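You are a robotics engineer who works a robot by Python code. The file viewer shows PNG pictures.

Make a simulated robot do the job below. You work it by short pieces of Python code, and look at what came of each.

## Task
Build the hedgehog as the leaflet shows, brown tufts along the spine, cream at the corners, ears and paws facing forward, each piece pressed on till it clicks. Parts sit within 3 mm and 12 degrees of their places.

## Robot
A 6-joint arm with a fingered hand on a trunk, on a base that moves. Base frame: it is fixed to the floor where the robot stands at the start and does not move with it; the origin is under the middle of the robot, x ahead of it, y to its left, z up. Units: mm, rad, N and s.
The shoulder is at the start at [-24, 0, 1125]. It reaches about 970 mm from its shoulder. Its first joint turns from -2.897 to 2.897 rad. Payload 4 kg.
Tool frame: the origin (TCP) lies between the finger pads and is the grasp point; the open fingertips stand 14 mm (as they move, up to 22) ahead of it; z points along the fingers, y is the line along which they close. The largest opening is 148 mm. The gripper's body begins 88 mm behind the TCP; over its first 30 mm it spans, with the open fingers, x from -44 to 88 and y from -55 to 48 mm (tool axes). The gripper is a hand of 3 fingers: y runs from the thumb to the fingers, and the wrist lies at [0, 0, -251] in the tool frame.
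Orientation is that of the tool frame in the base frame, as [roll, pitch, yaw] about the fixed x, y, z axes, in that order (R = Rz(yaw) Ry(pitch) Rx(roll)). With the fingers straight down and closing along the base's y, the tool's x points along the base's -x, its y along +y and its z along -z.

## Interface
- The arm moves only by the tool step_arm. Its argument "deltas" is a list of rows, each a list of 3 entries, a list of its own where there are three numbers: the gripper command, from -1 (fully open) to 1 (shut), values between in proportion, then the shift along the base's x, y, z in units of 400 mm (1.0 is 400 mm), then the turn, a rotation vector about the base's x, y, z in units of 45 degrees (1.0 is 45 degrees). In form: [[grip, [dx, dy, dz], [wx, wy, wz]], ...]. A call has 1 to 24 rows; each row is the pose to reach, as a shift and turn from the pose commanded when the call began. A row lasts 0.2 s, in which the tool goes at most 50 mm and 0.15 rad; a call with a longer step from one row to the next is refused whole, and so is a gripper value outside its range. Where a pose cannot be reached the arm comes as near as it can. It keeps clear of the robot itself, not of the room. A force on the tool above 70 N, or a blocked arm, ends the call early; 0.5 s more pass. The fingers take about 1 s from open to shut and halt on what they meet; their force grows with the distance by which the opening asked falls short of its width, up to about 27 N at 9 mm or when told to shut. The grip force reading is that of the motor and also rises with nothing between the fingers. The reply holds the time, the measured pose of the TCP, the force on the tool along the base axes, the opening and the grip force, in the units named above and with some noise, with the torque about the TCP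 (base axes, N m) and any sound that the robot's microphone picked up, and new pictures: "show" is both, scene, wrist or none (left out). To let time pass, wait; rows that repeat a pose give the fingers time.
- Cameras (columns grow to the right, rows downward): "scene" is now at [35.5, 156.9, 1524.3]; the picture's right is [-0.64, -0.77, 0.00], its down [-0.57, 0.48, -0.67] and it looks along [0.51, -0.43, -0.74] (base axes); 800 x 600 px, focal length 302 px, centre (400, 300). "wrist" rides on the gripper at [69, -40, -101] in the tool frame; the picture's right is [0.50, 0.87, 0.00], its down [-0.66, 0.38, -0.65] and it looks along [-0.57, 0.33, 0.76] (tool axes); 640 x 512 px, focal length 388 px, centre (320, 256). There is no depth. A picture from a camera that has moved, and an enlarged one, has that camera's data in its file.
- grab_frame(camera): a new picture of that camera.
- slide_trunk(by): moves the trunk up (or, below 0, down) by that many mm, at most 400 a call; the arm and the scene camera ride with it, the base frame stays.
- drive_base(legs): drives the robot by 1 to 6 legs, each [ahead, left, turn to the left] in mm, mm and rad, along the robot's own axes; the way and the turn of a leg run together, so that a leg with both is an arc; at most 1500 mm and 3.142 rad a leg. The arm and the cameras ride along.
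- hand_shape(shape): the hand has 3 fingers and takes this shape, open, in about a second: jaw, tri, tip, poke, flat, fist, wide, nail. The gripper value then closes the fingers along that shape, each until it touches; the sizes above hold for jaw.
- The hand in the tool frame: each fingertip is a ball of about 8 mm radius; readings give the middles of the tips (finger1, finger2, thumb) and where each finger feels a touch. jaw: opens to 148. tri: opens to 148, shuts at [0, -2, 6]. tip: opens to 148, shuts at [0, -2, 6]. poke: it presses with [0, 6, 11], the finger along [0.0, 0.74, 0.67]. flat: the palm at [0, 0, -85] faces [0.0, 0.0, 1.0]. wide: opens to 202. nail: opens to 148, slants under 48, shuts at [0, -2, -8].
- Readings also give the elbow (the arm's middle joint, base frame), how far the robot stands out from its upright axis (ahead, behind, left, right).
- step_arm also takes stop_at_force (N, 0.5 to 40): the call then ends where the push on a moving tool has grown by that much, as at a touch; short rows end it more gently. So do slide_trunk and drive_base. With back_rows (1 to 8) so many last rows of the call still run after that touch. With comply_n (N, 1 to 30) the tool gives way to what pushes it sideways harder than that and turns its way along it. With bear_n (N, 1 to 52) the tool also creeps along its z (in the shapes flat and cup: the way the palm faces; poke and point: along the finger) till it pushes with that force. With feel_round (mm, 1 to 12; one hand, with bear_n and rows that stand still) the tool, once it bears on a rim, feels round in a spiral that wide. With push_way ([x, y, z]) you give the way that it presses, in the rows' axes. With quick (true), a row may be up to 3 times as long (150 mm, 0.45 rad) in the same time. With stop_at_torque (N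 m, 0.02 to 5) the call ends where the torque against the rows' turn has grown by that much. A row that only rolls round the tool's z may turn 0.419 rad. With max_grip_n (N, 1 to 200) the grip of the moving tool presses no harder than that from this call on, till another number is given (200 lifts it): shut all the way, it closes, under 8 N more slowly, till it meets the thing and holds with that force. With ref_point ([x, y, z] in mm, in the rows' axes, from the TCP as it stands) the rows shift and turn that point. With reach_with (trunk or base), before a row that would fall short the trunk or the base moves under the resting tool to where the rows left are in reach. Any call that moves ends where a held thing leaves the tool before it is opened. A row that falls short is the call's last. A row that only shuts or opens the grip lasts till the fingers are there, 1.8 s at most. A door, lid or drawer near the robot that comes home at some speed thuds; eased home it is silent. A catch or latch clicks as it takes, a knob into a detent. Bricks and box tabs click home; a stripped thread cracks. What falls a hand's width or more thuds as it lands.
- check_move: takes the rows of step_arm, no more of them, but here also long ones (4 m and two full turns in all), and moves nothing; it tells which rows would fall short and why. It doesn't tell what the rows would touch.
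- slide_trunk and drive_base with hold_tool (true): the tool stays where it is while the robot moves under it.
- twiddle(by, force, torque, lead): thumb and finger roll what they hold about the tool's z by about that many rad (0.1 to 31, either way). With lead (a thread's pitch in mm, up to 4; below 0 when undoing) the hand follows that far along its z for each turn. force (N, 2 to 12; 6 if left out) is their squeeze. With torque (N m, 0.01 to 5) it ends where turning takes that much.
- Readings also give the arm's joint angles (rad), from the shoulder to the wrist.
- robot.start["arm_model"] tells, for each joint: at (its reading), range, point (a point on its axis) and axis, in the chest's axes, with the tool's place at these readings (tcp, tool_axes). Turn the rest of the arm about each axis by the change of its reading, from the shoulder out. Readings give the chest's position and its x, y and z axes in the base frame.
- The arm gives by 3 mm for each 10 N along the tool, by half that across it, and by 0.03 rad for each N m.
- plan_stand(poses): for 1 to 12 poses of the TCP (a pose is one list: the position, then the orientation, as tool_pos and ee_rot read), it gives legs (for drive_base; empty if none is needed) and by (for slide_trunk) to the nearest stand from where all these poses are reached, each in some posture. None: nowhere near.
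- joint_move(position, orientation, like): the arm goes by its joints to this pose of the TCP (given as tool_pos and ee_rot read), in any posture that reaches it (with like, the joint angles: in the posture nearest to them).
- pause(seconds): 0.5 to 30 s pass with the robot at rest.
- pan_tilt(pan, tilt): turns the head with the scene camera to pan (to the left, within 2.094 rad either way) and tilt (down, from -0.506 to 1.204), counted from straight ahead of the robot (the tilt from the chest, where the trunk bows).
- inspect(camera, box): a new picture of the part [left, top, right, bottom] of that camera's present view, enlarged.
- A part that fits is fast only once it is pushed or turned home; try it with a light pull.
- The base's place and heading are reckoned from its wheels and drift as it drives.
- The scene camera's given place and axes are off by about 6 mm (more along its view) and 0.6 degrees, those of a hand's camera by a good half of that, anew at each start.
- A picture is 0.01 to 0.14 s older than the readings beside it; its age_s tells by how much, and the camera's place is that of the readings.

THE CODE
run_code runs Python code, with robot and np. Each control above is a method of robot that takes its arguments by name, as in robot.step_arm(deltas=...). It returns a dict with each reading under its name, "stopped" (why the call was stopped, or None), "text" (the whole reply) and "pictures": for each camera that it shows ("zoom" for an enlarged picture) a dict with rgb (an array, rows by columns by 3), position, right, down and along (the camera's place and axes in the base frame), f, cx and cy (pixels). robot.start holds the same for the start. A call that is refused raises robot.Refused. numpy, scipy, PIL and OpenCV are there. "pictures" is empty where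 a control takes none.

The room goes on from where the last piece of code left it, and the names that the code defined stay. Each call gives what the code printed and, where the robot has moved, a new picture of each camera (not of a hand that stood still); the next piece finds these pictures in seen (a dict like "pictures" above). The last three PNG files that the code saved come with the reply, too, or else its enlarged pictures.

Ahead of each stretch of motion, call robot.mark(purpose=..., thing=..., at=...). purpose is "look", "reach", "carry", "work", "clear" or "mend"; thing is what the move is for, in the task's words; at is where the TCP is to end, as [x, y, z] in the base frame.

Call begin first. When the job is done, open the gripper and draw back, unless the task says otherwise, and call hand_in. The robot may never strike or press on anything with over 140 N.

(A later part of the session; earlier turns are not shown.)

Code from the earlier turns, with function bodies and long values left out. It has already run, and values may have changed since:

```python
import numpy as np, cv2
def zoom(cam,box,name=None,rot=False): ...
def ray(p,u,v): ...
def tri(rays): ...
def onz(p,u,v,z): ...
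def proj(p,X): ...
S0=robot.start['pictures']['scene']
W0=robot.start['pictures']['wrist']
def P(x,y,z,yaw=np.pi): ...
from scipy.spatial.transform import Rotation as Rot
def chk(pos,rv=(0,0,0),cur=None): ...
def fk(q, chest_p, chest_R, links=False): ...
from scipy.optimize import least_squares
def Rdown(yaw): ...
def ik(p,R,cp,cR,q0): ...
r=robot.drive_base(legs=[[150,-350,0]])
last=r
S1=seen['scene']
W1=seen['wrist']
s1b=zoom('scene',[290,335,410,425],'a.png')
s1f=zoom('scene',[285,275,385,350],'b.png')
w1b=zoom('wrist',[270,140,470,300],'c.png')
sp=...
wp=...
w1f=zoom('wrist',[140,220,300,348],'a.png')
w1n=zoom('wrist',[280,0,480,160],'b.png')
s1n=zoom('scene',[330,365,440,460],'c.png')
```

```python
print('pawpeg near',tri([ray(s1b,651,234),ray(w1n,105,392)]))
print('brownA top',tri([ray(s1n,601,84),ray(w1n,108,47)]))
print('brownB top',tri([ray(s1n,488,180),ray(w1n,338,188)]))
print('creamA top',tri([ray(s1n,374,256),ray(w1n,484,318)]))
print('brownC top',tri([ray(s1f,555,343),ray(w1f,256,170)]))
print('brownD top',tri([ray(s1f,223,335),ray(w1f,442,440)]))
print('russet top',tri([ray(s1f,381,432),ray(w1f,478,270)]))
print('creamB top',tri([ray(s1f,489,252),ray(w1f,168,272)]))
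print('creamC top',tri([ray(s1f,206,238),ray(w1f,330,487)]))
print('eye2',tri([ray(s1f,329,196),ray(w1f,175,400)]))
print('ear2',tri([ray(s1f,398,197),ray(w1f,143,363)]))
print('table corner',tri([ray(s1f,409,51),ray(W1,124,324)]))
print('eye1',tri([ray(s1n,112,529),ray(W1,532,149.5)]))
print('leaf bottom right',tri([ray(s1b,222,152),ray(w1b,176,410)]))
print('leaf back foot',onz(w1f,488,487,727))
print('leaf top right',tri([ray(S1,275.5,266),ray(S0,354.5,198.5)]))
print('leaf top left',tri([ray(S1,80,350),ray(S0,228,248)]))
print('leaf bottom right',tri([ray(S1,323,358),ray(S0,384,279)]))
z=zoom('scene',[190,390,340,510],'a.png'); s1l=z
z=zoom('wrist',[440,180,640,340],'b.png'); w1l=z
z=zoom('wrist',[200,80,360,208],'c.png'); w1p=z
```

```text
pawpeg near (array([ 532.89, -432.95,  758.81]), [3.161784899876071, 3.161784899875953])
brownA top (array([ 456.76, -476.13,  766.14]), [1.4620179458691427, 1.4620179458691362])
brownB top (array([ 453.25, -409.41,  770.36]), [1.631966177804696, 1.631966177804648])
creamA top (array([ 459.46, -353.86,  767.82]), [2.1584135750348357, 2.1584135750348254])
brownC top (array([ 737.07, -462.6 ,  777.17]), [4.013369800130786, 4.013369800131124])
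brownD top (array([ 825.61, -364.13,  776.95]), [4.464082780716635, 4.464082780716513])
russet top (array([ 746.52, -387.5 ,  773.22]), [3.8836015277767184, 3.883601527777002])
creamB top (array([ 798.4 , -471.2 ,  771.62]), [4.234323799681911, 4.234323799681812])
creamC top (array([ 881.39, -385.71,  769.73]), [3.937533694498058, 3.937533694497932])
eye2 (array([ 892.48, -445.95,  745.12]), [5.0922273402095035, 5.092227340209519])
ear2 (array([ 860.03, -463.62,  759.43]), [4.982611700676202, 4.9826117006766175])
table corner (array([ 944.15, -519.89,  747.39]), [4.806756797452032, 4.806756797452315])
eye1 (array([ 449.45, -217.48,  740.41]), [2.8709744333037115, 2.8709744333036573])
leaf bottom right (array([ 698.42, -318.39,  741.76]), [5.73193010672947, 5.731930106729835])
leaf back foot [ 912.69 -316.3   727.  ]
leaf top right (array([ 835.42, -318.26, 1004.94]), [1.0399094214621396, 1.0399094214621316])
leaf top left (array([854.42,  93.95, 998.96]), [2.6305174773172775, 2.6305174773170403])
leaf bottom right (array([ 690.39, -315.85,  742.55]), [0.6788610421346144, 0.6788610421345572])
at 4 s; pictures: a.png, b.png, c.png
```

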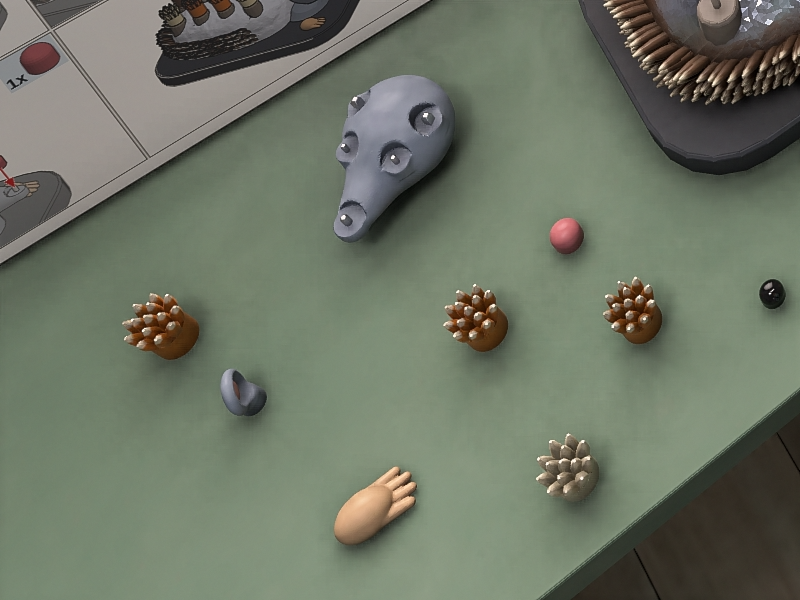

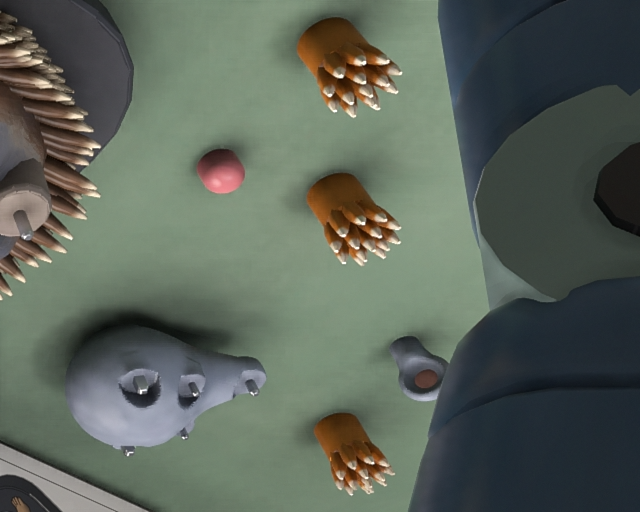

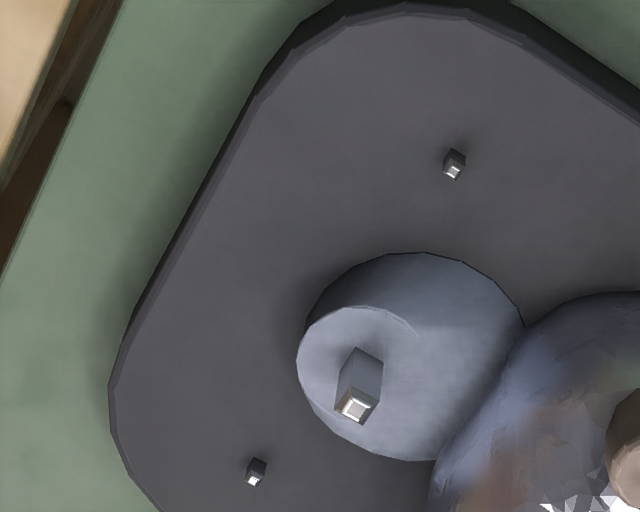

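```python
st1=last
robot.mark(purpose='reach',thing='brown tuft',at=[457,-476,750])
r=robot.slide_trunk(by=-100); last=r
print(r['text'])
```

```text
clock: 5.7
tool_pos: [476.9, -460.0, 921.7]
ee_rot: [3.142, -0.004, -3.139]
wrist_force: [0.9, -0.3, -0.1]
moment: [0.01, 0.0, -0.01]
gripper_width: 147.8
finger_force: 0.1
shape: jaw
fingertips: [[71.0, 41.2, 5.7], [-70.3, 41.8, 5.6], [0.4, -81.9, 5.8]]
joint angles: [0.332, 0.009, 0.0, 2.15, 0.084, 0.808, -1.955]
elbow: [217.9, -359.2, 1387.3]
trunk travel left (down, up): [-175.0, 142.0]
robot x, y, heading: [148.0, -350.1, 0.002]
stands out: [409.0, 313.0, 358.0, 260.0]
chest position: [81.9, -347.4, 1029.9]
chest axes: [[0.9822, 0.0039, -0.1878], [-0.0039, 1.0, 0.0001], [0.1878, 0.0007, 0.9822]]
head pan, tilt: [-0.7, 0.84]
at 6 s; pictures: scene, wrist
```

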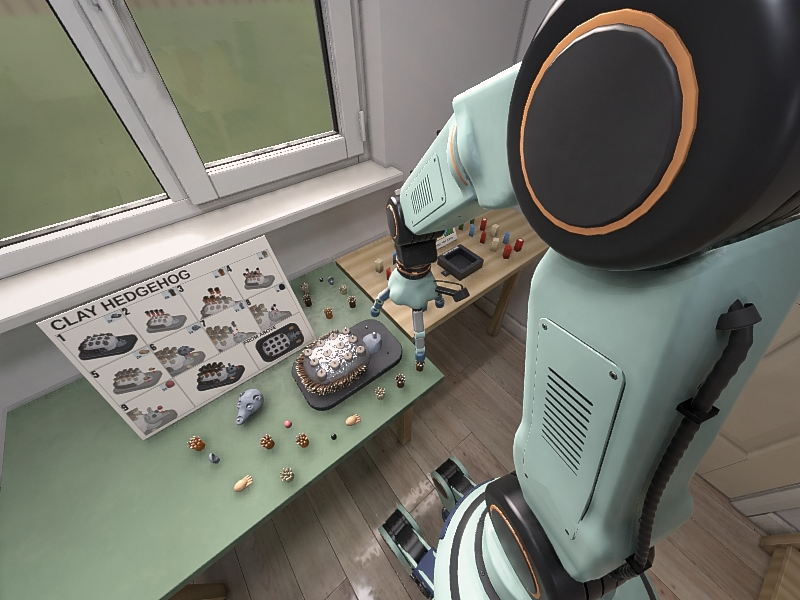

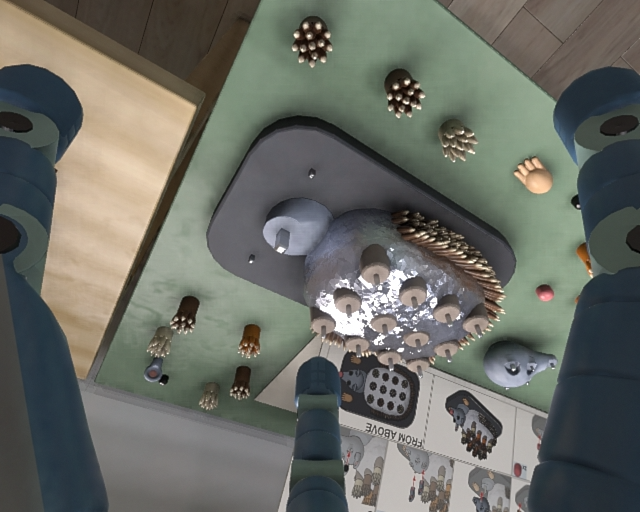

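```python
S2=seen['scene'];W2=seen['wrist'];st2=last
for i in range(4):
    p=robot.grab_frame(camera='wrist')
    q=p['pictures']['wrist'];print(q['position'],q['along']*1000,q['right']*1000,p.get('tool_pos'))
w2a=zoom('wrist',[300,240,420,336],'a.png')
w2b=zoom('wrist',[380,280,500,376],'b.png')
w2c=zoom('wrist',[290,10,430,122],'c.png')
print(w2a['f'],w2a['position'],w2b['position'])
```

```text
[ 406.9 -499.4 1022.9] [ 563.7  327.7 -758.2] [-502.   864.9    0.6] None
[ 406.9 -499.4 1022.9] [ 563.7  327.7 -758.2] [-502.   864.9    0.6] None
[ 406.9 -499.4 1022.9] [ 563.7  327.7 -758.2] [-502.   864.9    0.6] None
[ 406.9 -499.4 1022.9] [ 563.7  327.7 -758.2] [-502.   864.9    0.6] None
2068.1 [ 406.9 -499.4 1022.9] [ 406.9 -499.4 1022.9]
at 6 s; pictures: a.png, b.png, c.png
```

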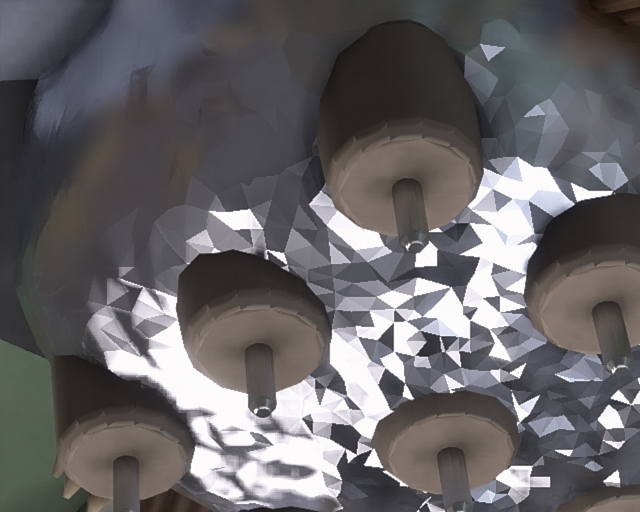

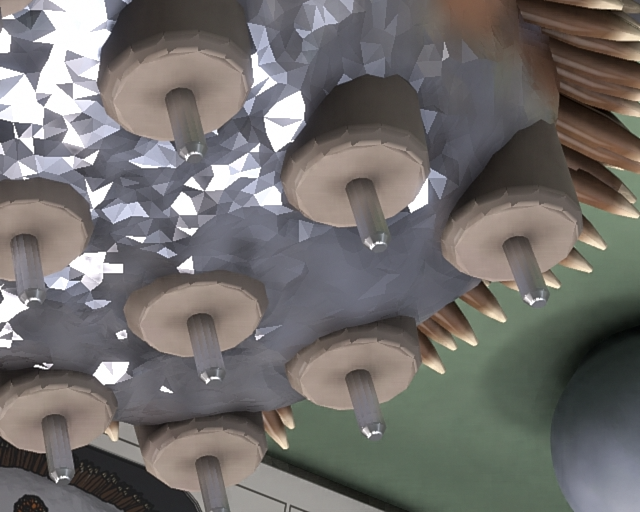

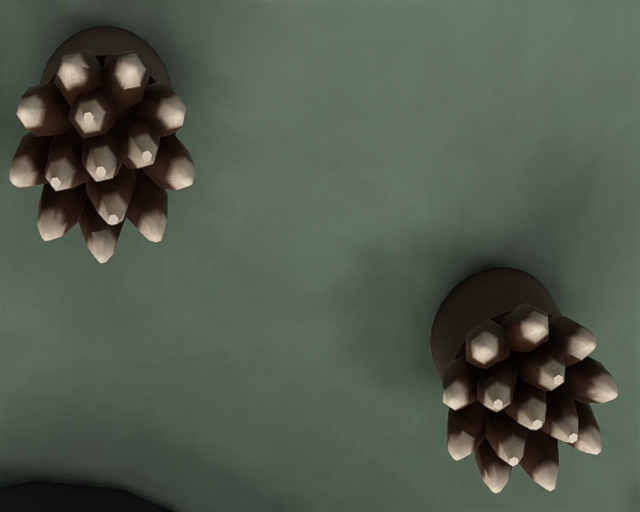

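```python
def Rof(r): return Rot.from_euler('xyz',r['ee_rot']).as_matrix()
def G(w): return float(np.clip(1-2*w/148.,-1,1))
LOG=[]
cur_g=-1.0
def step(rows,**k):
    global last,cur_g
    r=robot.step_arm(deltas=rows,**k); last=r; cur_g=rows[-1][0]; LOG.append(r)
    return r
def brief(r=None):
    r=r or last
    keys=['clock','tool_pos','ee_rot','wrist_force','moment','gripper_width','finger_force','fingertips','joint angles']
    print(' | '.join(f"{k}={r.get(k)}" for k in keys))
    known=set(keys+['stopped','text','shape','elbow','trunk travel left (down, up)','robot x, y, heading','stands out','chest position','chest axes','head pan, tilt','pictures'])
    ex={k:v for k,v in r.items() if k not in known}
    if r['stopped'] or ex: print('   stopped:',r['stopped'],ex)
def curve(pts,rad):
    pts=[np.array(p,float) for p in pts]; out=[pts[0]]
    for i in range(1,len(pts)-1):
        a,b,c=pts[i-1],pts[i],pts[i+1]
        la,lc=np.linalg.norm(b-a),np.linalg.norm(c-b)
        if la<1e-6 or lc<1e-6: continue
        rr=rad[i-1] if hasattr(rad,'__len__') else rad
        p0=b+(a-b)/la*min(rr,la*(0.5 if i>1 else 0.8)); p1=b+(c-b)/lc*min(rr,lc*(0.5 if i<len(pts)-2 else 0.8))
        for t in np.linspace(0,1,20): out.append((1-t)**2*p0+2*t*(1-t)*b+t*t*p1)
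    out.append(pts[-1]); out=np.array(out)
    s=np.r_[0,np.cumsum(np.linalg.norm(np.diff(out,axis=0),axis=1))]
    return out,s
def plan(wps,R=None,g=None,v=40,rad=30,rspan=(0,1),gspan=(0,1),dyaw=None,p0=None,R0=None,nmin=2):
    p0=np.array(last['tool_pos']) if p0 is None else np.array(p0); R0=Rof(last) if R0 is None else R0
    R=R0 if R is None else R; g1=cur_g if g is None else g
    c,s=curve([p0]+list(wps),rad); L=max(s[-1],1e-6)
    # split the turn in a yaw (may be long way round) and a rest
    D=R@R0.T
    yaw=np.arctan2(D[1,0]-D[0,1],D[0,0]+D[1,1]) if dyaw is None else dyaw
    Rz=lambda a:Rot.from_rotvec([0,0,a])
    rest=(Rot.from_matrix(D)*Rz(yaw).inv()).as_rotvec()
    for n in range(nmin,60):
        t=np.arange(1,n+1)/n; a=0.3
        tt=np.linspace(0,1,401); vel=np.minimum(1,np.minimum(tt/a,(1-tt)/a))+0.08; U=np.cumsum(vel);U=(U-U[0])/(U[-1]-U[0])
        u=np.interp(t,tt,U)
        P_=np.array([np.interp(u*L,s,c[:,k]) for k in range(3)]).T
        ur=np.clip((u-rspan[0])/(rspan[1]-rspan[0]),0,1); ug=np.clip((u-gspan[0])/(gspan[1]-gspan[0]),0,1)
        Rs=[Rot.from_rotvec(rest*x)*Rz(yaw*x) for x in ur]
        dp=np.linalg.norm(np.diff(np.vstack([p0,P_]),axis=0),axis=1).max()
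        dr=max((b*a_.inv()).magnitude() for a_,b in zip([Rot.identity()]+Rs[:-1],Rs))
        if dp<=v and dr<=0.145: break
    return [(float(cur_g+(g1-cur_g)*ug[i]),P_[i]-p0,Rs[i]) for i in range(n)]
def torows(pl):
    return [[g,[float(x) for x in d/400],[float(x) for x in r_.as_rotvec()/(np.pi/4)]] for g,d,r_ in pl]
def run(pl,**k):
    while pl:
        part,pl=pl[:24],pl[24:]
        r=step(torows(part),**k)
        if r['stopped']: return r
        d0,r0=part[-1][1],part[-1][2]
        pl=[(g,d-d0,r_*r0.inv()) for g,d,r_ in pl]
    return r
def move(wps,R=None,g=None,kw={},**k):
    return run(plan(wps,R,g,**k),**kw)
print(tri([ray(w2c,101,172),ray(w1n,108,47),ray(s1n,601,84)]))
print(tri([ray(w2c,537,424),ray(w1n,338,188),ray(s1n,488,180)]))
robot.mark(purpose='reach',thing='brown tuft',at=[457,-476,750])
r=move([[457,-476,810]],Rdown(np.pi),G(44),v=30);brief()
```

```text
(array([ 456.99, -475.68,  767.22]), [1.1626588317056845, 0.9405883152035993, 2.0424823590405845])
(array([ 453.14, -408.84,  772.63]), [1.3998192086282315, 1.40591133991162, 2.2460324566199357])
clock=7.4 | tool_pos=[456.6, -476.3, 808.4] | ee_rot=[-3.138, -0.001, -3.138] | wrist_force=[-0.2, 0.4, -0.3] | moment=[0.0, -0.02, -0.05] | gripper_width=63.5 | finger_force=0.2 | fingertips=[[29.2, 16.4, 5.8], [-29.8, 17.2, 5.5], [0.2, -45.2, 6.3]] | joint angles=[0.372, 0.227, 0.0, 2.285, 0.148, 0.457, -2.07]
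   stopped: None {"joints allow a turn about the tool's z of": [5.061, -0.873]}
at 7 s; pictures: scene, wrist
```

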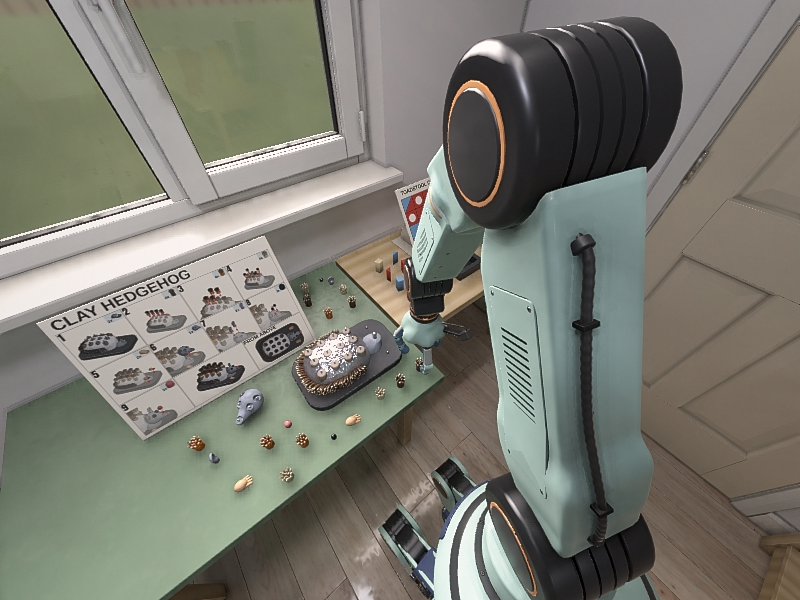

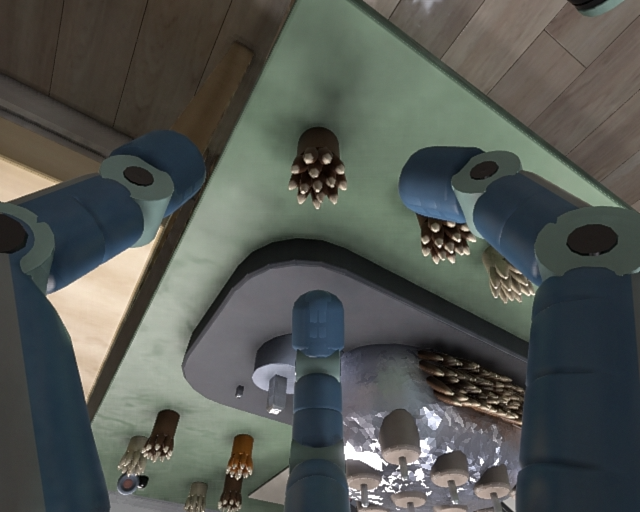

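```python
st3=last
r=robot.pause(seconds=0.5);brief(r);last=r
W3=robot.grab_frame(camera='wrist')['pictures']['wrist']
print(W3['position'],W3['along'],seen['wrist']['position'])
w3a=zoom('wrist',[255,115,385,219],'a.png')
s3a=zoom('scene',[370,310,470,385],'b.png')
w3b=zoom('wrist',[330,400,520,512],'c.png')
```

```text
clock=8.2 | tool_pos=[456.6, -476.3, 808.6] | ee_rot=[-3.138, 0.001, -3.138] | wrist_force=[0.5, -0.2, 0.9] | moment=[0.02, 0.01, 0.04] | gripper_width=44.1 | finger_force=0.1 | fingertips=[[25.0, 15.6, 6.2], [-24.7, 15.0, 6.7], [-0.7, -30.4, 5.7]] | joint angles=[0.372, 0.227, 0.0, 2.285, 0.148, 0.456, -2.068]
   stopped: None {'mean force': [0.08, -0.21, 0.2]}
[ 387.4 -516.   910.2] [ 0.57  0.33 -0.76] [ 387.5 -516.   910. ]
at 8 s; pictures: scene, wrist, a.png, b.png, c.png
```

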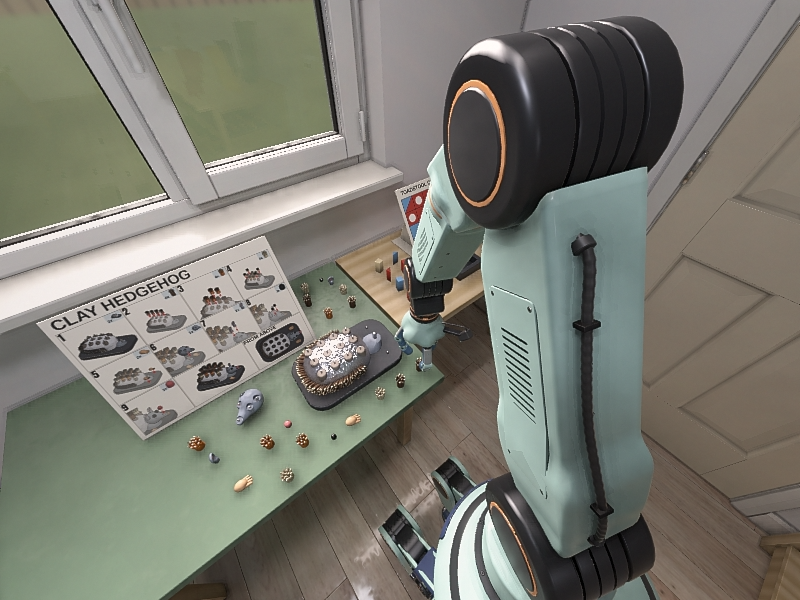

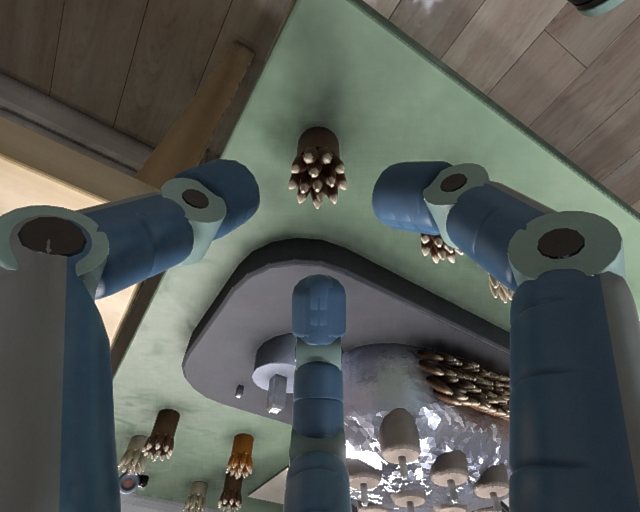

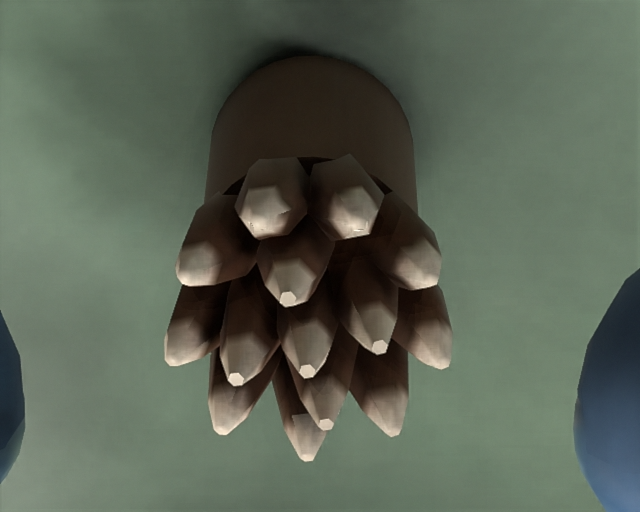

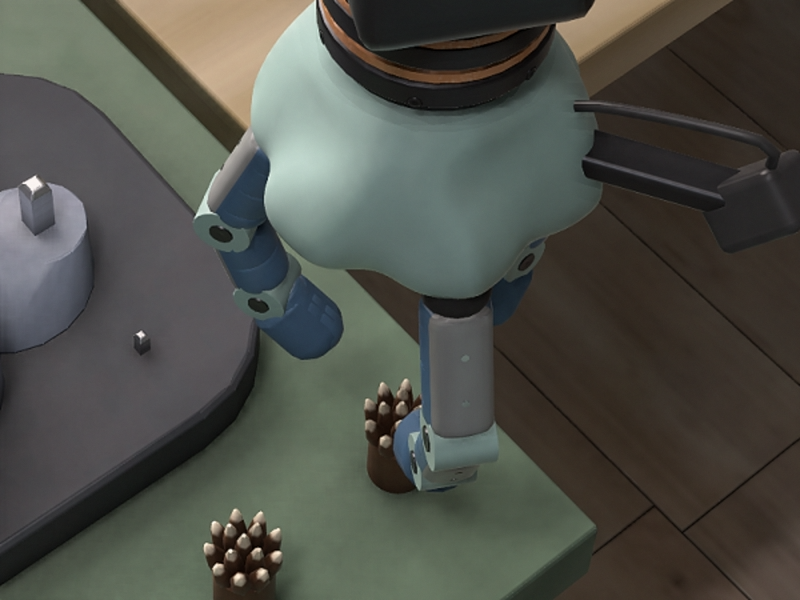

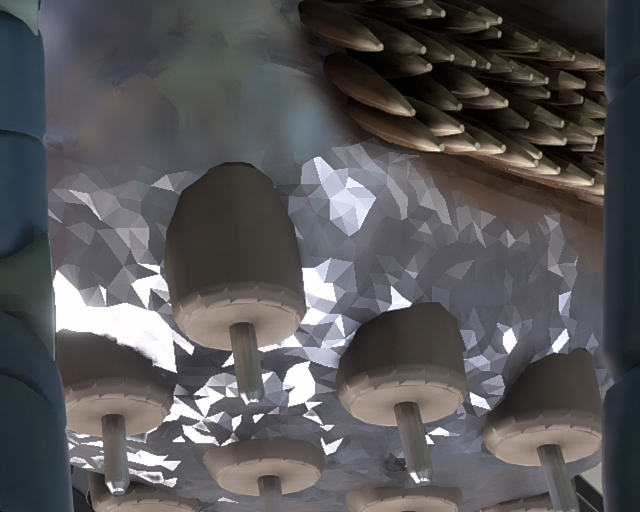

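```python
# nominal wrist cam in tool frame
def camR(p): return np.array([p['right'],p['down'],p['along']]).T
Rt0=Rof(robot.start); 
print('cam in tool',Rt0.T@(W0['position']-np.array(robot.start['tool_pos'])),Rt0.T@camR(W0))
CT=dict(position=np.array([68.8,-39.8,-101.1]),right=np.array([.5,.866,0]),down=np.array([-.656,.3787,-.6528]),along=np.array([-.5653,.3264,.7575]),f=387.8,cx=320,cy=256)
e1=np.array([np.cos(np.pi/6),.5,0]);n1=np.array([.5,-np.cos(np.pi/6),0])
def onplane(p,u,v,n,c):
    o,d=ray(p,u,v);return o+d*(c-o@n)/(d@n)
for nm,uv in dict(DIP=(453,182),PIP=(561,243),DIPopen=(620,125)).items():
    X=onplane(CT,*uv,n1,8.);print(nm,X@e1,X[2])
for uv in [(373,200),(380,175),(400,163),(430,162),(385,222),(410,232),(440,232),(480,255),(500,185),(540,210)]:
    X=onplane(CT,*uv,n1,0.);print(uv,round(X@e1,1),round(X[2],1))
print('tip A',tri([ray(w2c,101,172),ray(w1n,108,47),ray(w3a,307,371)]))
print('N3',tri([ray(w1b,304,211),ray(w2a,415,246),ray(w3b,252,399)]))
print('N2',tri([ray(w1b,401,276),ray(w2b,192,155),ray(w3b,421,478)]))
print('M3',tri([ray(w1b,233,300),ray(w2a,262,411),ray(w3b,118,490)]))
```

```text
cam in tool [  68.32  -40.   -100.76] [[ 0.5  -0.66 -0.57]
 [ 0.87  0.38  0.33]
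 [ 0.   -0.65  0.76]]
DIP 43.95381789964949 -13.317869190407094
PIP 55.68411825010611 -45.553300171819856
DIPopen 78.97094541962718 -19.60975401113369
(373, 200) 20.1 7.7
(380, 175) 24.3 20.6
(400, 163) 32.0 22.1
(430, 162) 41.1 14.0
(385, 222) 22.5 -6.3
(410, 232) 28.7 -15.3
(440, 232) 36.1 -20.2
(480, 255) 42.5 -33.2
(500, 185) 54.4 -11.9
(540, 210) 58.4 -26.5
tip A (array([ 456.17, -476.72,  779.34]), [0.816683968572097, 0.33389119389435273, 1.053131702392394])
N3 (array([ 551.25, -370.12,  834.38]), [0.29051115490581175, 0.5560350578866122, 0.8118270259986557])
N2 (array([ 552.93, -336.32,  839.16]), [0.24577965160013154, 0.591453086323998, 0.6838536480779972])
M3 (array([ 584.5 , -372.26,  838.4 ]), [0.29359538949347425, 0.49831069146754403, 0.750092090395749])
at 8 s; pictures: none, as the robot has not moved
```

```python
w3c=zoom('wrist',[205,335,335,439],'a.png')
s3b=zoom('scene',[290,315,390,390],'b.png')
w3d=zoom('wrist',[110,400,270,512],'c.png')
```

```text
at 8 s; pictures: a.png, b.png, c.png
```

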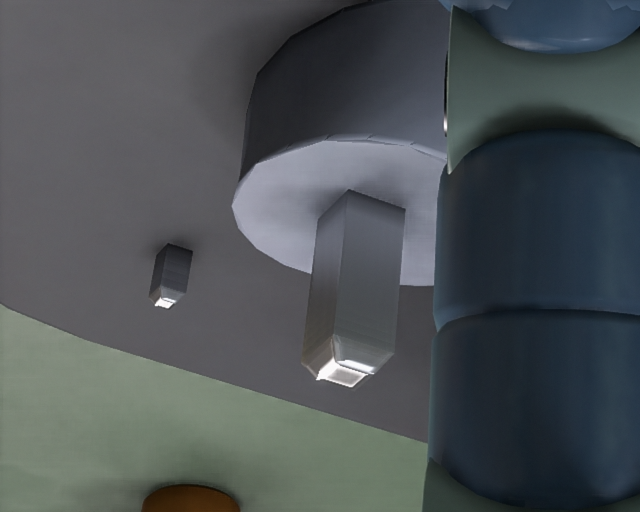

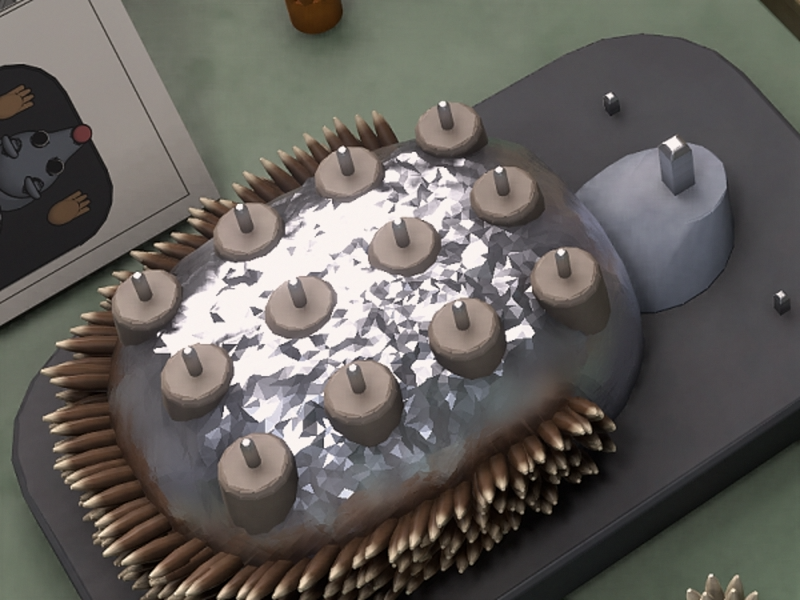

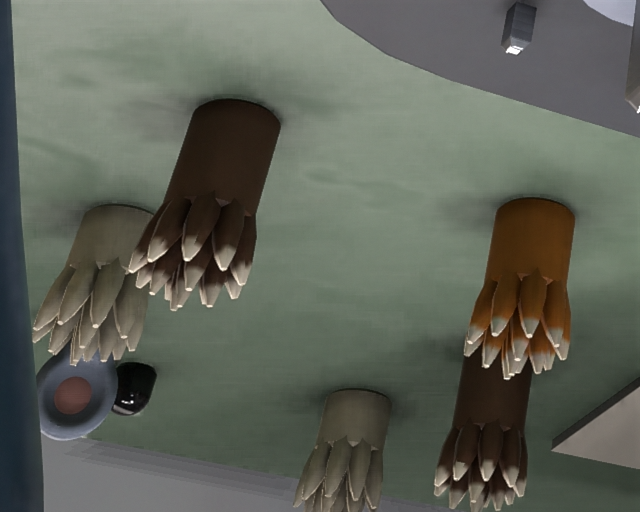

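```python
OBS=[]  # (cam, pic, name,u,v,sigma,stand)
STAND=1
def ob(cam,p,d,sig=1.5,stand=None):
    q={k:v for k,v in p.items() if k!='rgb'}
    for n,(u,v) in d.items(): OBS.append((cam,q,n,u,v,sig,STAND if stand is None else stand))
ob('scene',s1b,sp,1.5); ob('wrist',w1b,wp,1.5)
ob('scene',s1b,{'PN':(651,234),'PF':(520,75)},1.5)
ob('wrist',w1p,{'PN':(453,171),'PF':(253,481),'neck':(355,410)},1.5)
ob('wrist',w2a,{'N3':(415,246),'M3':(262,411),'N2':(619,368)},1.5)
ob('wrist',w2b,{'N2':(192,155),'N1':(377,245),'N0':(538,299),'M2':(32,302),'M1':(212,377),'M0':(374,433),'F1':(63,481)},1.5)
ob('wrist',w3b,{'N3':(252,399),'N2':(421,478),'M3':(118,490)},1.5)
ob('wrist',w3c,{'neck':(342,375),'PF':(164,304)},1.5)
ob('scene',s3b,{'N0':(246,441),'N1':(353,368),'N2':(460,304),'N3':(561,252),'M0':(188,351),'M1':(293,282),'M2':(399,222),'M3':(499,171),'F0':(137,275),'F1':(239,207),'F2':(342,150),'F3':(443,104),'neck':(674,143),'PF':(611,97),'PN':(782,295)},1.5)
ob('wrist',w1n,{'bA':(108,47),'bB':(338,188),'PN':(105,392)},1.5)
ob('wrist',w2c,{'bA':(101,172),'bB':(537,424),'bA1':(88,117),'bA2':(55,181),'bA3':(146,157),'bA4':(113,219)},1.)
ob('wrist',w3a,{'bA':(307,371),'bA1':(288,298),'bA2':(236,379),'bA3':(379,347),'bA4':(326,424)},1.)
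ob('scene',s1n,{'bA':(601,84),'bB':(488,180)},4)
ob('wrist',w1f,{'eye2':(175,400)},2);ob('scene',s1f,{'eye2':(329,196)},2)
PTS={};CAL={'wrist':np.zeros(6),'scene':np.zeros(6)};DR={1:np.zeros(3)}
def corr(cam,p,cal=None,fr=None,dr=None):
    cal=CAL[cam] if cal is None else cal
    Rc=camR(p);U,_,Vt=np.linalg.svd(Rc);Rc=U@Vt
    pos=np.array(p['position'],float)+Rc@cal[:3];Rc=Rc@Rot.from_rotvec(cal[3:]).as_matrix()
    if fr is not None:
        pos=pos+fr[:3];Rc=Rot.from_rotvec(fr[3:]).as_matrix()@Rc
    if dr is not None:
        Rz=Rot.from_rotvec([0,0,dr[2]]).as_matrix();c=np.array([580,-350,0.])
        pos=c+Rz@(pos-c)+np.array([dr[0],dr[1],0]);Rc=Rz@Rc
    q=dict(p);q.update(position=pos,right=Rc[:,0],down=Rc[:,1],along=Rc[:,2]);return q
def BA(verbose=True,extra=None,obs=None):
    global FR
    obs=OBS if obs is None else obs
    names=sorted({o[2] for o in obs}); fkey=lambda o:(o[0],tuple(np.round(o[1]['position'],1)))
    frames=sorted({fkey(o) for o in obs})
    for n in names:
        if n not in PTS: PTS[n]=tri([ray(corr(o[0],o[1]),o[3],o[4]) for o in obs if o[2]==n])[0]
    ni={n:i for i,n in enumerate(names)};fi={f:i for i,f in enumerate(frames)}
    iN=np.array([ni[o[2]] for o in obs]);iF=np.array([fi[fkey(o)] for o in obs]);iC=np.array([0 if o[0]=='wrist' else 1 for o in obs])
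    pos=np.array([o[1]['position'] for o in obs],float);Rc=Rot.from_matrix(np.array([camR(o[1]) for o in obs]))
    uv=np.array([[(o[3]-o[1]['cx'])/o[1]['f'],(o[4]-o[1]['cy'])/o[1]['f']] for o in obs]);wt=np.array([o[1]['f']/o[5] for o in obs])
    sw=np.array([2,2,2.5,.004,.004,.004]);ss=np.array([4,4,7,.008,.008,.008]);sf=np.array([.15,.15,.15,.0007,.0007,.0007])
    nP,nF=len(names),len(frames)
    def un(x): return x[:12].reshape(2,6)*np.array([sw,ss]),x[12:12+3*nP].reshape(-1,3),x[12+3*nP:].reshape(-1,6)*sf
    def res(x,raw=False):
        cal,Pn,fr=un(x)
        c=cal[iC];f=fr[iF]
        po=pos+Rc.apply(c[:,:3])+f[:,:3];Rr=Rot.from_rotvec(f[:,3:])*Rc*Rot.from_rotvec(c[:,3:])
        Xc=Rr.inv().apply(Pn[iN]-po);e=(Xc[:,:2]/Xc[:,2:]-uv)*wt[:,None]
        if raw: return e
        out=[e.ravel(),x[:12],x[12+3*nP:]]
        if extra: out.append(extra({n:Pn[i] for n,i in ni.items()},cal))
        return np.concatenate(out)
    x0=np.r_[CAL['wrist']/sw,CAL['scene']/ss,np.array([PTS[n] for n in names]).ravel(),np.zeros(6*nF)]
    s=least_squares(res,x0,loss='soft_l1',f_scale=2.)
    cal,Pn,fr=un(s.x);CAL['wrist'],CAL['scene']=cal
    C=np.linalg.pinv(s.jac.T@s.jac);sd=np.sqrt(np.diag(C))
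    for n,i in ni.items(): PTS[n]=Pn[i]
    FR={f:fr[i] for f,i in fi.items()}
    e=res(s.x,True)
    if verbose:
        print('rms',np.sqrt((e**2).mean()),'wrist',cal[0][:3],cal[0][3:]*1e3,'sd',sd[:3]*sw[:3],sd[3:6]*sw[3:]*1e3,'\nscene',cal[1][:3],cal[1][3:]*1e3)
        for n,i in ni.items(): print(n,Pn[i],sd[12+3*i:15+3*i])
        for o,ee in zip(obs,e):
            if np.abs(ee).max()>2.5: print('  out',o[0],o[2],o[3],o[4],ee)
    return s
s=BA()
```

```text
rms 0.4093553063730174 wrist [0.05 0.44 0.28] [ 5.23 -3.2  -5.47] sd [1.88 1.88 2.34] [2.65 3.27 3.06] 
scene [ 1.53  0.19 -1.09] [10.64 -0.81 -3.55]
F0 [ 622.57 -273.68  832.89] [2.49 2.33 2.55]
F1 [ 620.81 -307.25  838.37] [2.37 2.3  2.41]
F2 [ 619.41 -341.02  837.84] [2.38 2.28 2.48]
F3 [ 617.61 -374.91  833.97] [2.36 2.27 2.47]
M0 [ 588.53 -272.13  836.46] [2.38 2.27 2.4 ]
M1 [ 587.12 -305.84  839.51] [2.32 2.24 2.36]
M2 [ 585.39 -339.84  840.48] [2.27 2.22 2.33]
M3 [ 583.74 -373.53  837.56] [2.23 2.2  2.27]
N0 [ 554.52 -270.82  833.29] [2.34 2.22 2.37]
N1 [ 553.25 -304.51  838.15] [2.29 2.19 2.33]
N2 [ 551.59 -338.41  838.48] [2.22 2.16 2.27]
N3 [ 550.22 -371.9   833.98] [2.2  2.15 2.25]
PF [ 630.62 -440.43  770.53] [2.39 2.3  2.33]
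PN [ 531.25 -436.28  770.55] [2.28 2.16 2.49]
bA [ 455.5  -478.6   781.42] [2.21 2.05 2.37]
bA1 [ 451.21 -482.78  780.49] [2.21 2.04 2.41]
bA2 [ 459.3  -482.87  780.79] [2.22 2.04 2.38]
bA3 [ 451.49 -474.5   780.11] [2.21 2.05 2.39]
bA4 [ 459.54 -474.54  780.28] [2.22 2.06 2.36]
bB [ 452.25 -413.71  782.52] [2.23 2.2  3.13]
eye2 [ 899.19 -449.51  743.9 ] [4.41 3.05 4.07]
neck [ 581.45 -433.37  801.07] [2.27 2.2  2.25]
at 8 s; pictures: none, as the robot has not moved
```

```python
def cw(p): return corr('wrist',p,fr=FR.get(('wrist',tuple(np.round(p['position'],1)))))
def cs(p): return corr('scene',p,fr=FR.get(('scene',tuple(np.round(p['position'],1)))))
def axis_dist(p,u,v,c):
    o,d=ray(p,u,v); n=np.array([-d[1],d[0]]);n/=np.linalg.norm(n)
    t=((np.array(c[:2])-o[:2])@d[:2])/(d[:2]@d[:2])
    return (np.array(c[:2])-o[:2])@n, (o+t*d)[2]
def z_at_r(p,u,v,c,R):
    o,d=ray(p,u,v);a=d[:2]@d[:2];b=2*(o[:2]-c[:2])@d[:2];cc=(o[:2]-c[:2])@(o[:2]-c[:2])-R*R
    t=(-b-np.sqrt(b*b-4*a*cc))/(2*a);return (o+t*d)[2]
p=cw(w3a);c=PTS['bA']
for uv in [(211,140),(413,140),(206,200),(416,200),(166,355),(451,355),(177,265),(441,265)]: print(uv,axis_dist(p,*uv,c))
print('bottom',z_at_r(p,311,55,c,10),'top of base',z_at_r(p,311,157,c,10))
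p=cw(w2c);print('bottom (w2)',z_at_r(p,108,26,c,10))
p=cw(w3b);c=PTS['N3'];print('boss',axis_dist(p,166,250,c),axis_dist(p,303,280,c),'peg',axis_dist(p,232,350,c),axis_dist(p,258,350,c),'pegbase',z_at_r(p,242,322,c,1.7))
p=cw(w3d)
for n,l,r_,b,t in [('bC',(192,118),(281,128),(234,98),(192,303)),('rus',(496,212),(575,216),(536,198),(515,375)),('cC',(327,400),(391,403),(359,389),(340,520))]:
    print(n,onz(p,*b,740),onz(p,*l,740),onz(p,*r_,740))
```

```text
(211, 140) (np.float64(9.60579634265044), np.float64(743.0092038374464))
(413, 140) (np.float64(-9.269364344339074), np.float64(741.3936034464325))
(206, 200) (np.float64(9.387873955132129), np.float64(755.130073450991))
(416, 200) (np.float64(-9.204555352331244), np.float64(753.7164778052851))
(166, 355) (np.float64(10.974433071814149), np.float64(782.3282186974328))
(451, 355) (np.float64(-11.16523726404962), np.float64(781.0792466900137))
(177, 265) (np.float64(11.098978216435277), np.float64(767.9975444075444))
(441, 265) (np.float64(-10.94417380982863), np.float64(766.4524926235904))
bottom 744.1137674684463 top of base 764.960940243647
bottom (w2) 745.4998936593365
boss (np.float64(10.335496864250537), np.float64(810.8988053166131)) (np.float64(-10.667750595067645), np.float64(817.3327033841646)) peg (np.float64(1.8809773929211868), np.float64(826.8000887779272)) (np.float64(-2.047897112134338), np.float64(827.0579564587474)) pegbase 823.4678905909559
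bC [ 734.12 -468.95  740.  ] [ 747.85 -474.48  740.  ] [ 741.88 -456.03  740.  ]
rus [ 743.33 -393.55  740.  ] [ 755.2  -398.92  740.  ] [ 747.12 -381.75  740.  ]
cC [ 881.2  -390.14  740.  ] [ 894.38 -395.36  740.  ] [ 886.6  -378.54  740.  ]
at 8 s; pictures: none, as the robot has not moved
```

```python
r=move([[455.8,-477.8,762]],Rdown(np.pi),G(36),v=20,kw=dict());brief()
w4=zoom('wrist',[240,170,400,298],'a.png');st4=last
r=step([[1.0,[0,0,0],[0,0,0]]],max_grip_n=15);brief();st5=last
w5=zoom('wrist',[240,170,400,298],'b.png')
print(r['text'])
```

```text
clock=9.3 | tool_pos=[456.0, -477.0, 763.0] | ee_rot=[3.138, 0.004, 3.136] | wrist_force=[-0.1, -0.8, -0.5] | moment=[-0.03, 0.03, -0.01] | gripper_width=35.6 | finger_force=0.0 | fingertips=[[21.6, 12.2, 4.9], [-21.7, 11.4, 5.4], [0.0, -25.8, 6.8]] | joint angles=[0.374, 0.351, 0.0, 2.29, 0.23, 0.328, -2.147]
   stopped: None {"joints allow a turn about the tool's z of": [5.061, -0.873]}
clock=10.6 | tool_pos=[455.9, -476.9, 763.2] | ee_rot=[3.138, 0.004, 3.136] | wrist_force=[0.0, 0.5, -0.1] | moment=[-0.04, -0.02, 0.03] | gripper_width=15.5 | finger_force=14.8 | fingertips=[[13.4, 8.5, 4.8], [-13.8, 7.9, 5.9], [0.0, -14.1, 6.3]] | joint angles=[0.374, 0.351, 0.0, 2.292, 0.23, 0.328, -2.147]
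   stopped: None {'mean force': [-0.01, -0.03, 0.06], 'touch': [[8.3, 5.8, 4.7], [-8.9, 6.1, 6.3], [-0.1, -8.1, 5.7]], "joints allow a turn about the tool's z of": [5.061, -0.873]}
clock: 10.6
tool_pos: [455.9, -476.9, 763.2]
ee_rot: [3.138, 0.004, 3.136]
wrist_force: [0.0, 0.5, -0.1]
mean force: [-0.01, -0.03, 0.06]
moment: [-0.04, -0.02, 0.03]
gripper_width: 15.5
finger_force: 14.8
shape: jaw
fingertips: [[13.4, 8.5, 4.8], [-13.8, 7.9, 5.9], [0.0, -14.1, 6.3]]
touch: [[8.3, 5.8, 4.7], [-8.9, 6.1, 6.3], [-0.1, -8.1, 5.7]]
joint angles: [0.374, 0.351, 0.0, 2.292, 0.23, 0.328, -2.147]
elbow: [325.8, -406.7, 1329.5]
joints allow a turn about the tool's z of: [5.061, -0.873]
trunk travel left (down, up): [-175.0, 142.0]
robot x, y, heading: [147.9, -350.1, 0.002]
stands out: [363.0, 313.0, 358.0, 260.0]
chest position: [81.6, -347.3, 1029.8]
chest axes: [[0.9823, 0.0039, -0.1875], [-0.0039, 1.0, 0.0], [0.1875, 0.0007, 0.9823]]
head pan, tilt: [-0.7, 0.84]
at 11 s; pictures: scene, wrist, a.png, b.png
```

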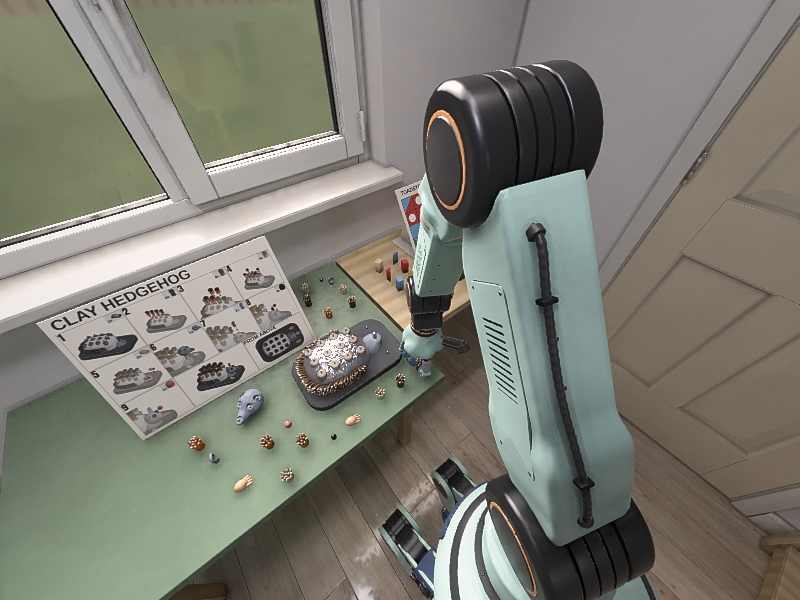

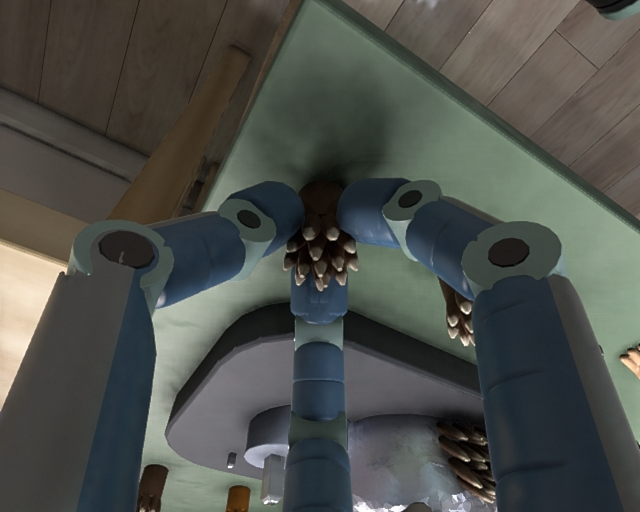

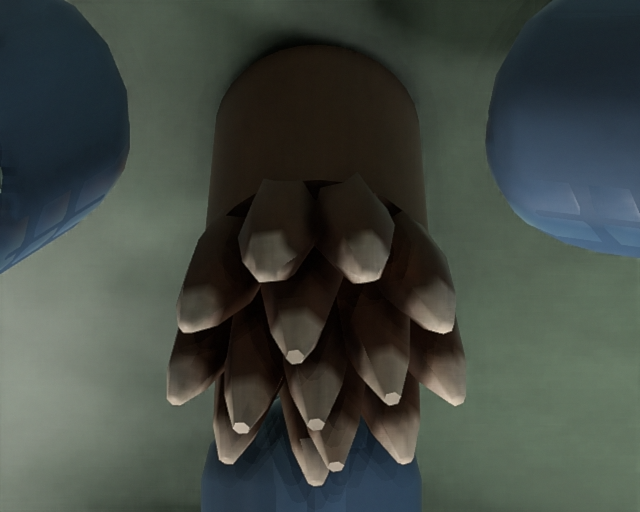

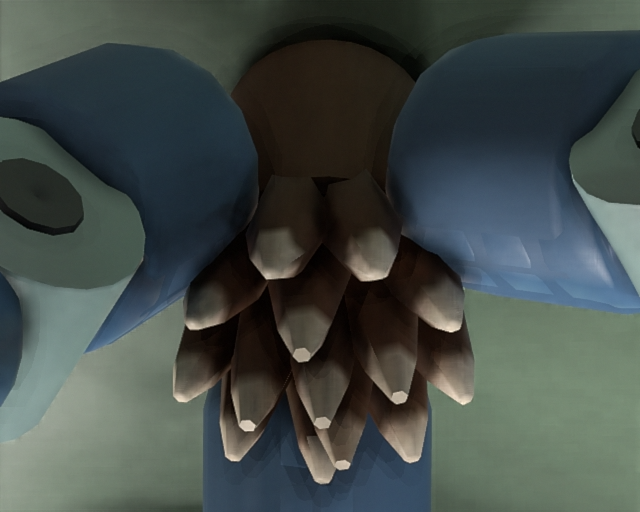

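```python
ob('wrist',w4,{'bA':(316,424),'bA1':(294,356),'bA2':(241,427),'bA3':(392,398),'bA4':(335,466)},1.)
ob('wrist',w5,{'hA':(322,423)},1.)
PTS['hA']=PTS['bA'].copy()
T5=np.array(st5['tool_pos']);R5=Rof(st5)
def extra(P_,cal):
    h=R5.T@(P_['hA']-T5)
    return np.r_[(h[:2]-[-0.1,0.8])/0.4,(P_['hA'][2]-P_['bA'][2])/0.2]
s=BA(extra=extra)
print(R5.T@(PTS['hA']-T5))
p=cw(w4);c=PTS['bA']
print(axis_dist(p,215,125,c),axis_dist(p,420,125,c),z_at_r(p,318,44,c,9.35),z_at_r(p,318,180,c,9.35))
p=cw(w3a);print(z_at_r(p,311,55,c,9.35))
```

```text
rms 0.40831763971938045 wrist [0.77 1.23 1.18] [ 4.33 -1.77 -4.7 ] sd [0.54 1.54 1.84] [2.29 2.95 2.81] 
scene [ 0.77  0.02 -1.13] [ 9.69 -2.01 -2.77]
F0 [ 623.15 -271.95  833.15] [1.26 0.96 2.6 ]
F1 [ 621.4  -305.53  838.58] [1.06 0.91 2.46]
F2 [ 620.01 -339.28  837.98] [1.09 0.89 2.54]
F3 [ 618.23 -373.17  834.03] [1.04 0.87 2.53]
M0 [ 589.11 -270.42  836.74] [1.09 0.88 2.46]
M1 [ 587.71 -304.13  839.72] [0.98 0.84 2.42]
M2 [ 586.   -338.12  840.61] [0.89 0.8  2.39]
M3 [ 584.38 -371.8   837.61] [0.78 0.75 2.34]
N0 [ 555.1  -269.1   833.57] [1.03 0.82 2.43]
N1 [ 553.85 -302.8   838.35] [0.93 0.77 2.39]
N2 [ 552.21 -336.69  838.61] [0.81 0.7  2.33]
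N3 [ 550.86 -370.17  834.03] [0.74 0.68 2.31]
PF [ 631.32 -438.57  770.38] [0.87 0.87 2.37]
PN [ 531.91 -434.44  770.49] [0.78 0.65 2.53]
bA [ 456.19 -476.81  781.08] [0.52 0.48 2.22]
bA1 [ 451.92 -481.03  780.11] [0.55 0.5  2.24]
bA2 [ 460.1  -481.03  780.14] [0.55 0.5  2.23]
bA3 [ 452.15 -472.71  779.81] [0.55 0.5  2.23]
bA4 [ 460.25 -472.78  779.95] [0.55 0.5  2.23]
bB [ 452.9  -411.91  782.39] [0.73 0.93 3.14]
eye2 [ 899.75 -447.54  743.91] [3.68 1.85 4.08]
hA [ 455.91 -476.21  781.07] [0.39 0.39 2.23]
neck [ 582.14 -431.58  800.95] [0.72 0.73 2.3 ]
[ -0.08   0.75 -17.86]
(np.float64(9.53254031832081), np.float64(743.1107697424734)) (np.float64(-9.355536272282105), np.float64(742.7177373709666)) 742.594796358386 763.3897362142295
742.1001653896252
at 11 s; pictures: none, as the robot has not moved
```

```python
CMD={'p':np.array([456.2,-477.5,763.5]),'R':Rot.from_euler('xyz',[np.pi-0.0036,-0.001,np.pi-0.0036]).as_matrix()}
def step(rows,**k):
    global last,cur_g
    r=robot.step_arm(deltas=rows,**k); last=r; cur_g=rows[-1][0]; LOG.append(r)
    if r['stopped'] or 'bear_n' in k or 'comply_n' in k:
        CMD['p']=np.array(r['tool_pos']);CMD['R']=Rof(r)
    else:
        CMD['p']=CMD['p']+np.array(rows[-1][1])*400;CMD['R']=Rot.from_rotvec(np.array(rows[-1][2])*np.pi/4).as_matrix()@CMD['R']
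    return r
def move(wps,R=None,g=None,kw={},**k):
    return run(plan(wps,R,g,p0=CMD['p'],R0=CMD['R'],**k),**kw)
def brief(r=None):
    r=r or last
    keys=['clock','tool_pos','ee_rot','wrist_force','moment','gripper_width','finger_force','fingertips','joint angles']
    print(' | '.join(f"{k}={r.get(k)}" for k in keys))
    known=set(keys+['stopped','text','shape','elbow','trunk travel left (down, up)','robot x, y, heading','stands out','chest position','chest axes','head pan, tilt','pictures',"joints allow a turn about the tool's z of"])
    ex={k:v for k,v in r.items() if k not in known}
    if r['stopped'] or ex: print('   stopped:',r['stopped'],ex)
    extra_lines=[l for l in r['text'].split('\n') if l.split(':')[0] not in r]
    if extra_lines: print('   text:',extra_lines)
robot.mark(purpose='carry',thing='brown tuft',at=[589,-271,847])
r=move([[456,-477,885],[589.1,-271.2,885],[589.1,-271.2,866]],Rdown(np.pi),rad=[70,15]);brief();st6=last
```

```text
clock=13.7 | tool_pos=[588.4, -269.9, 865.0] | ee_rot=[-3.14, 0.002, -3.137] | wrist_force=[-0.3, 0.2, -0.2] | moment=[0.0, -0.06, -0.06] | gripper_width=15.0 | finger_force=14.7 | fingertips=[[13.4, 8.5, 4.8], [-12.5, 8.4, 5.2], [0.1, -13.0, 6.0]] | joint angles=[-0.166, 0.312, 0.0, 1.862, -0.047, 0.778, -1.375]
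   stopped: None {'touch': [[8.5, 6.3, 5.5], [-8.7, 6.6, 4.9], [0.3, -8.6, 4.8]]}
at 14 s; pictures: scene, wrist
```

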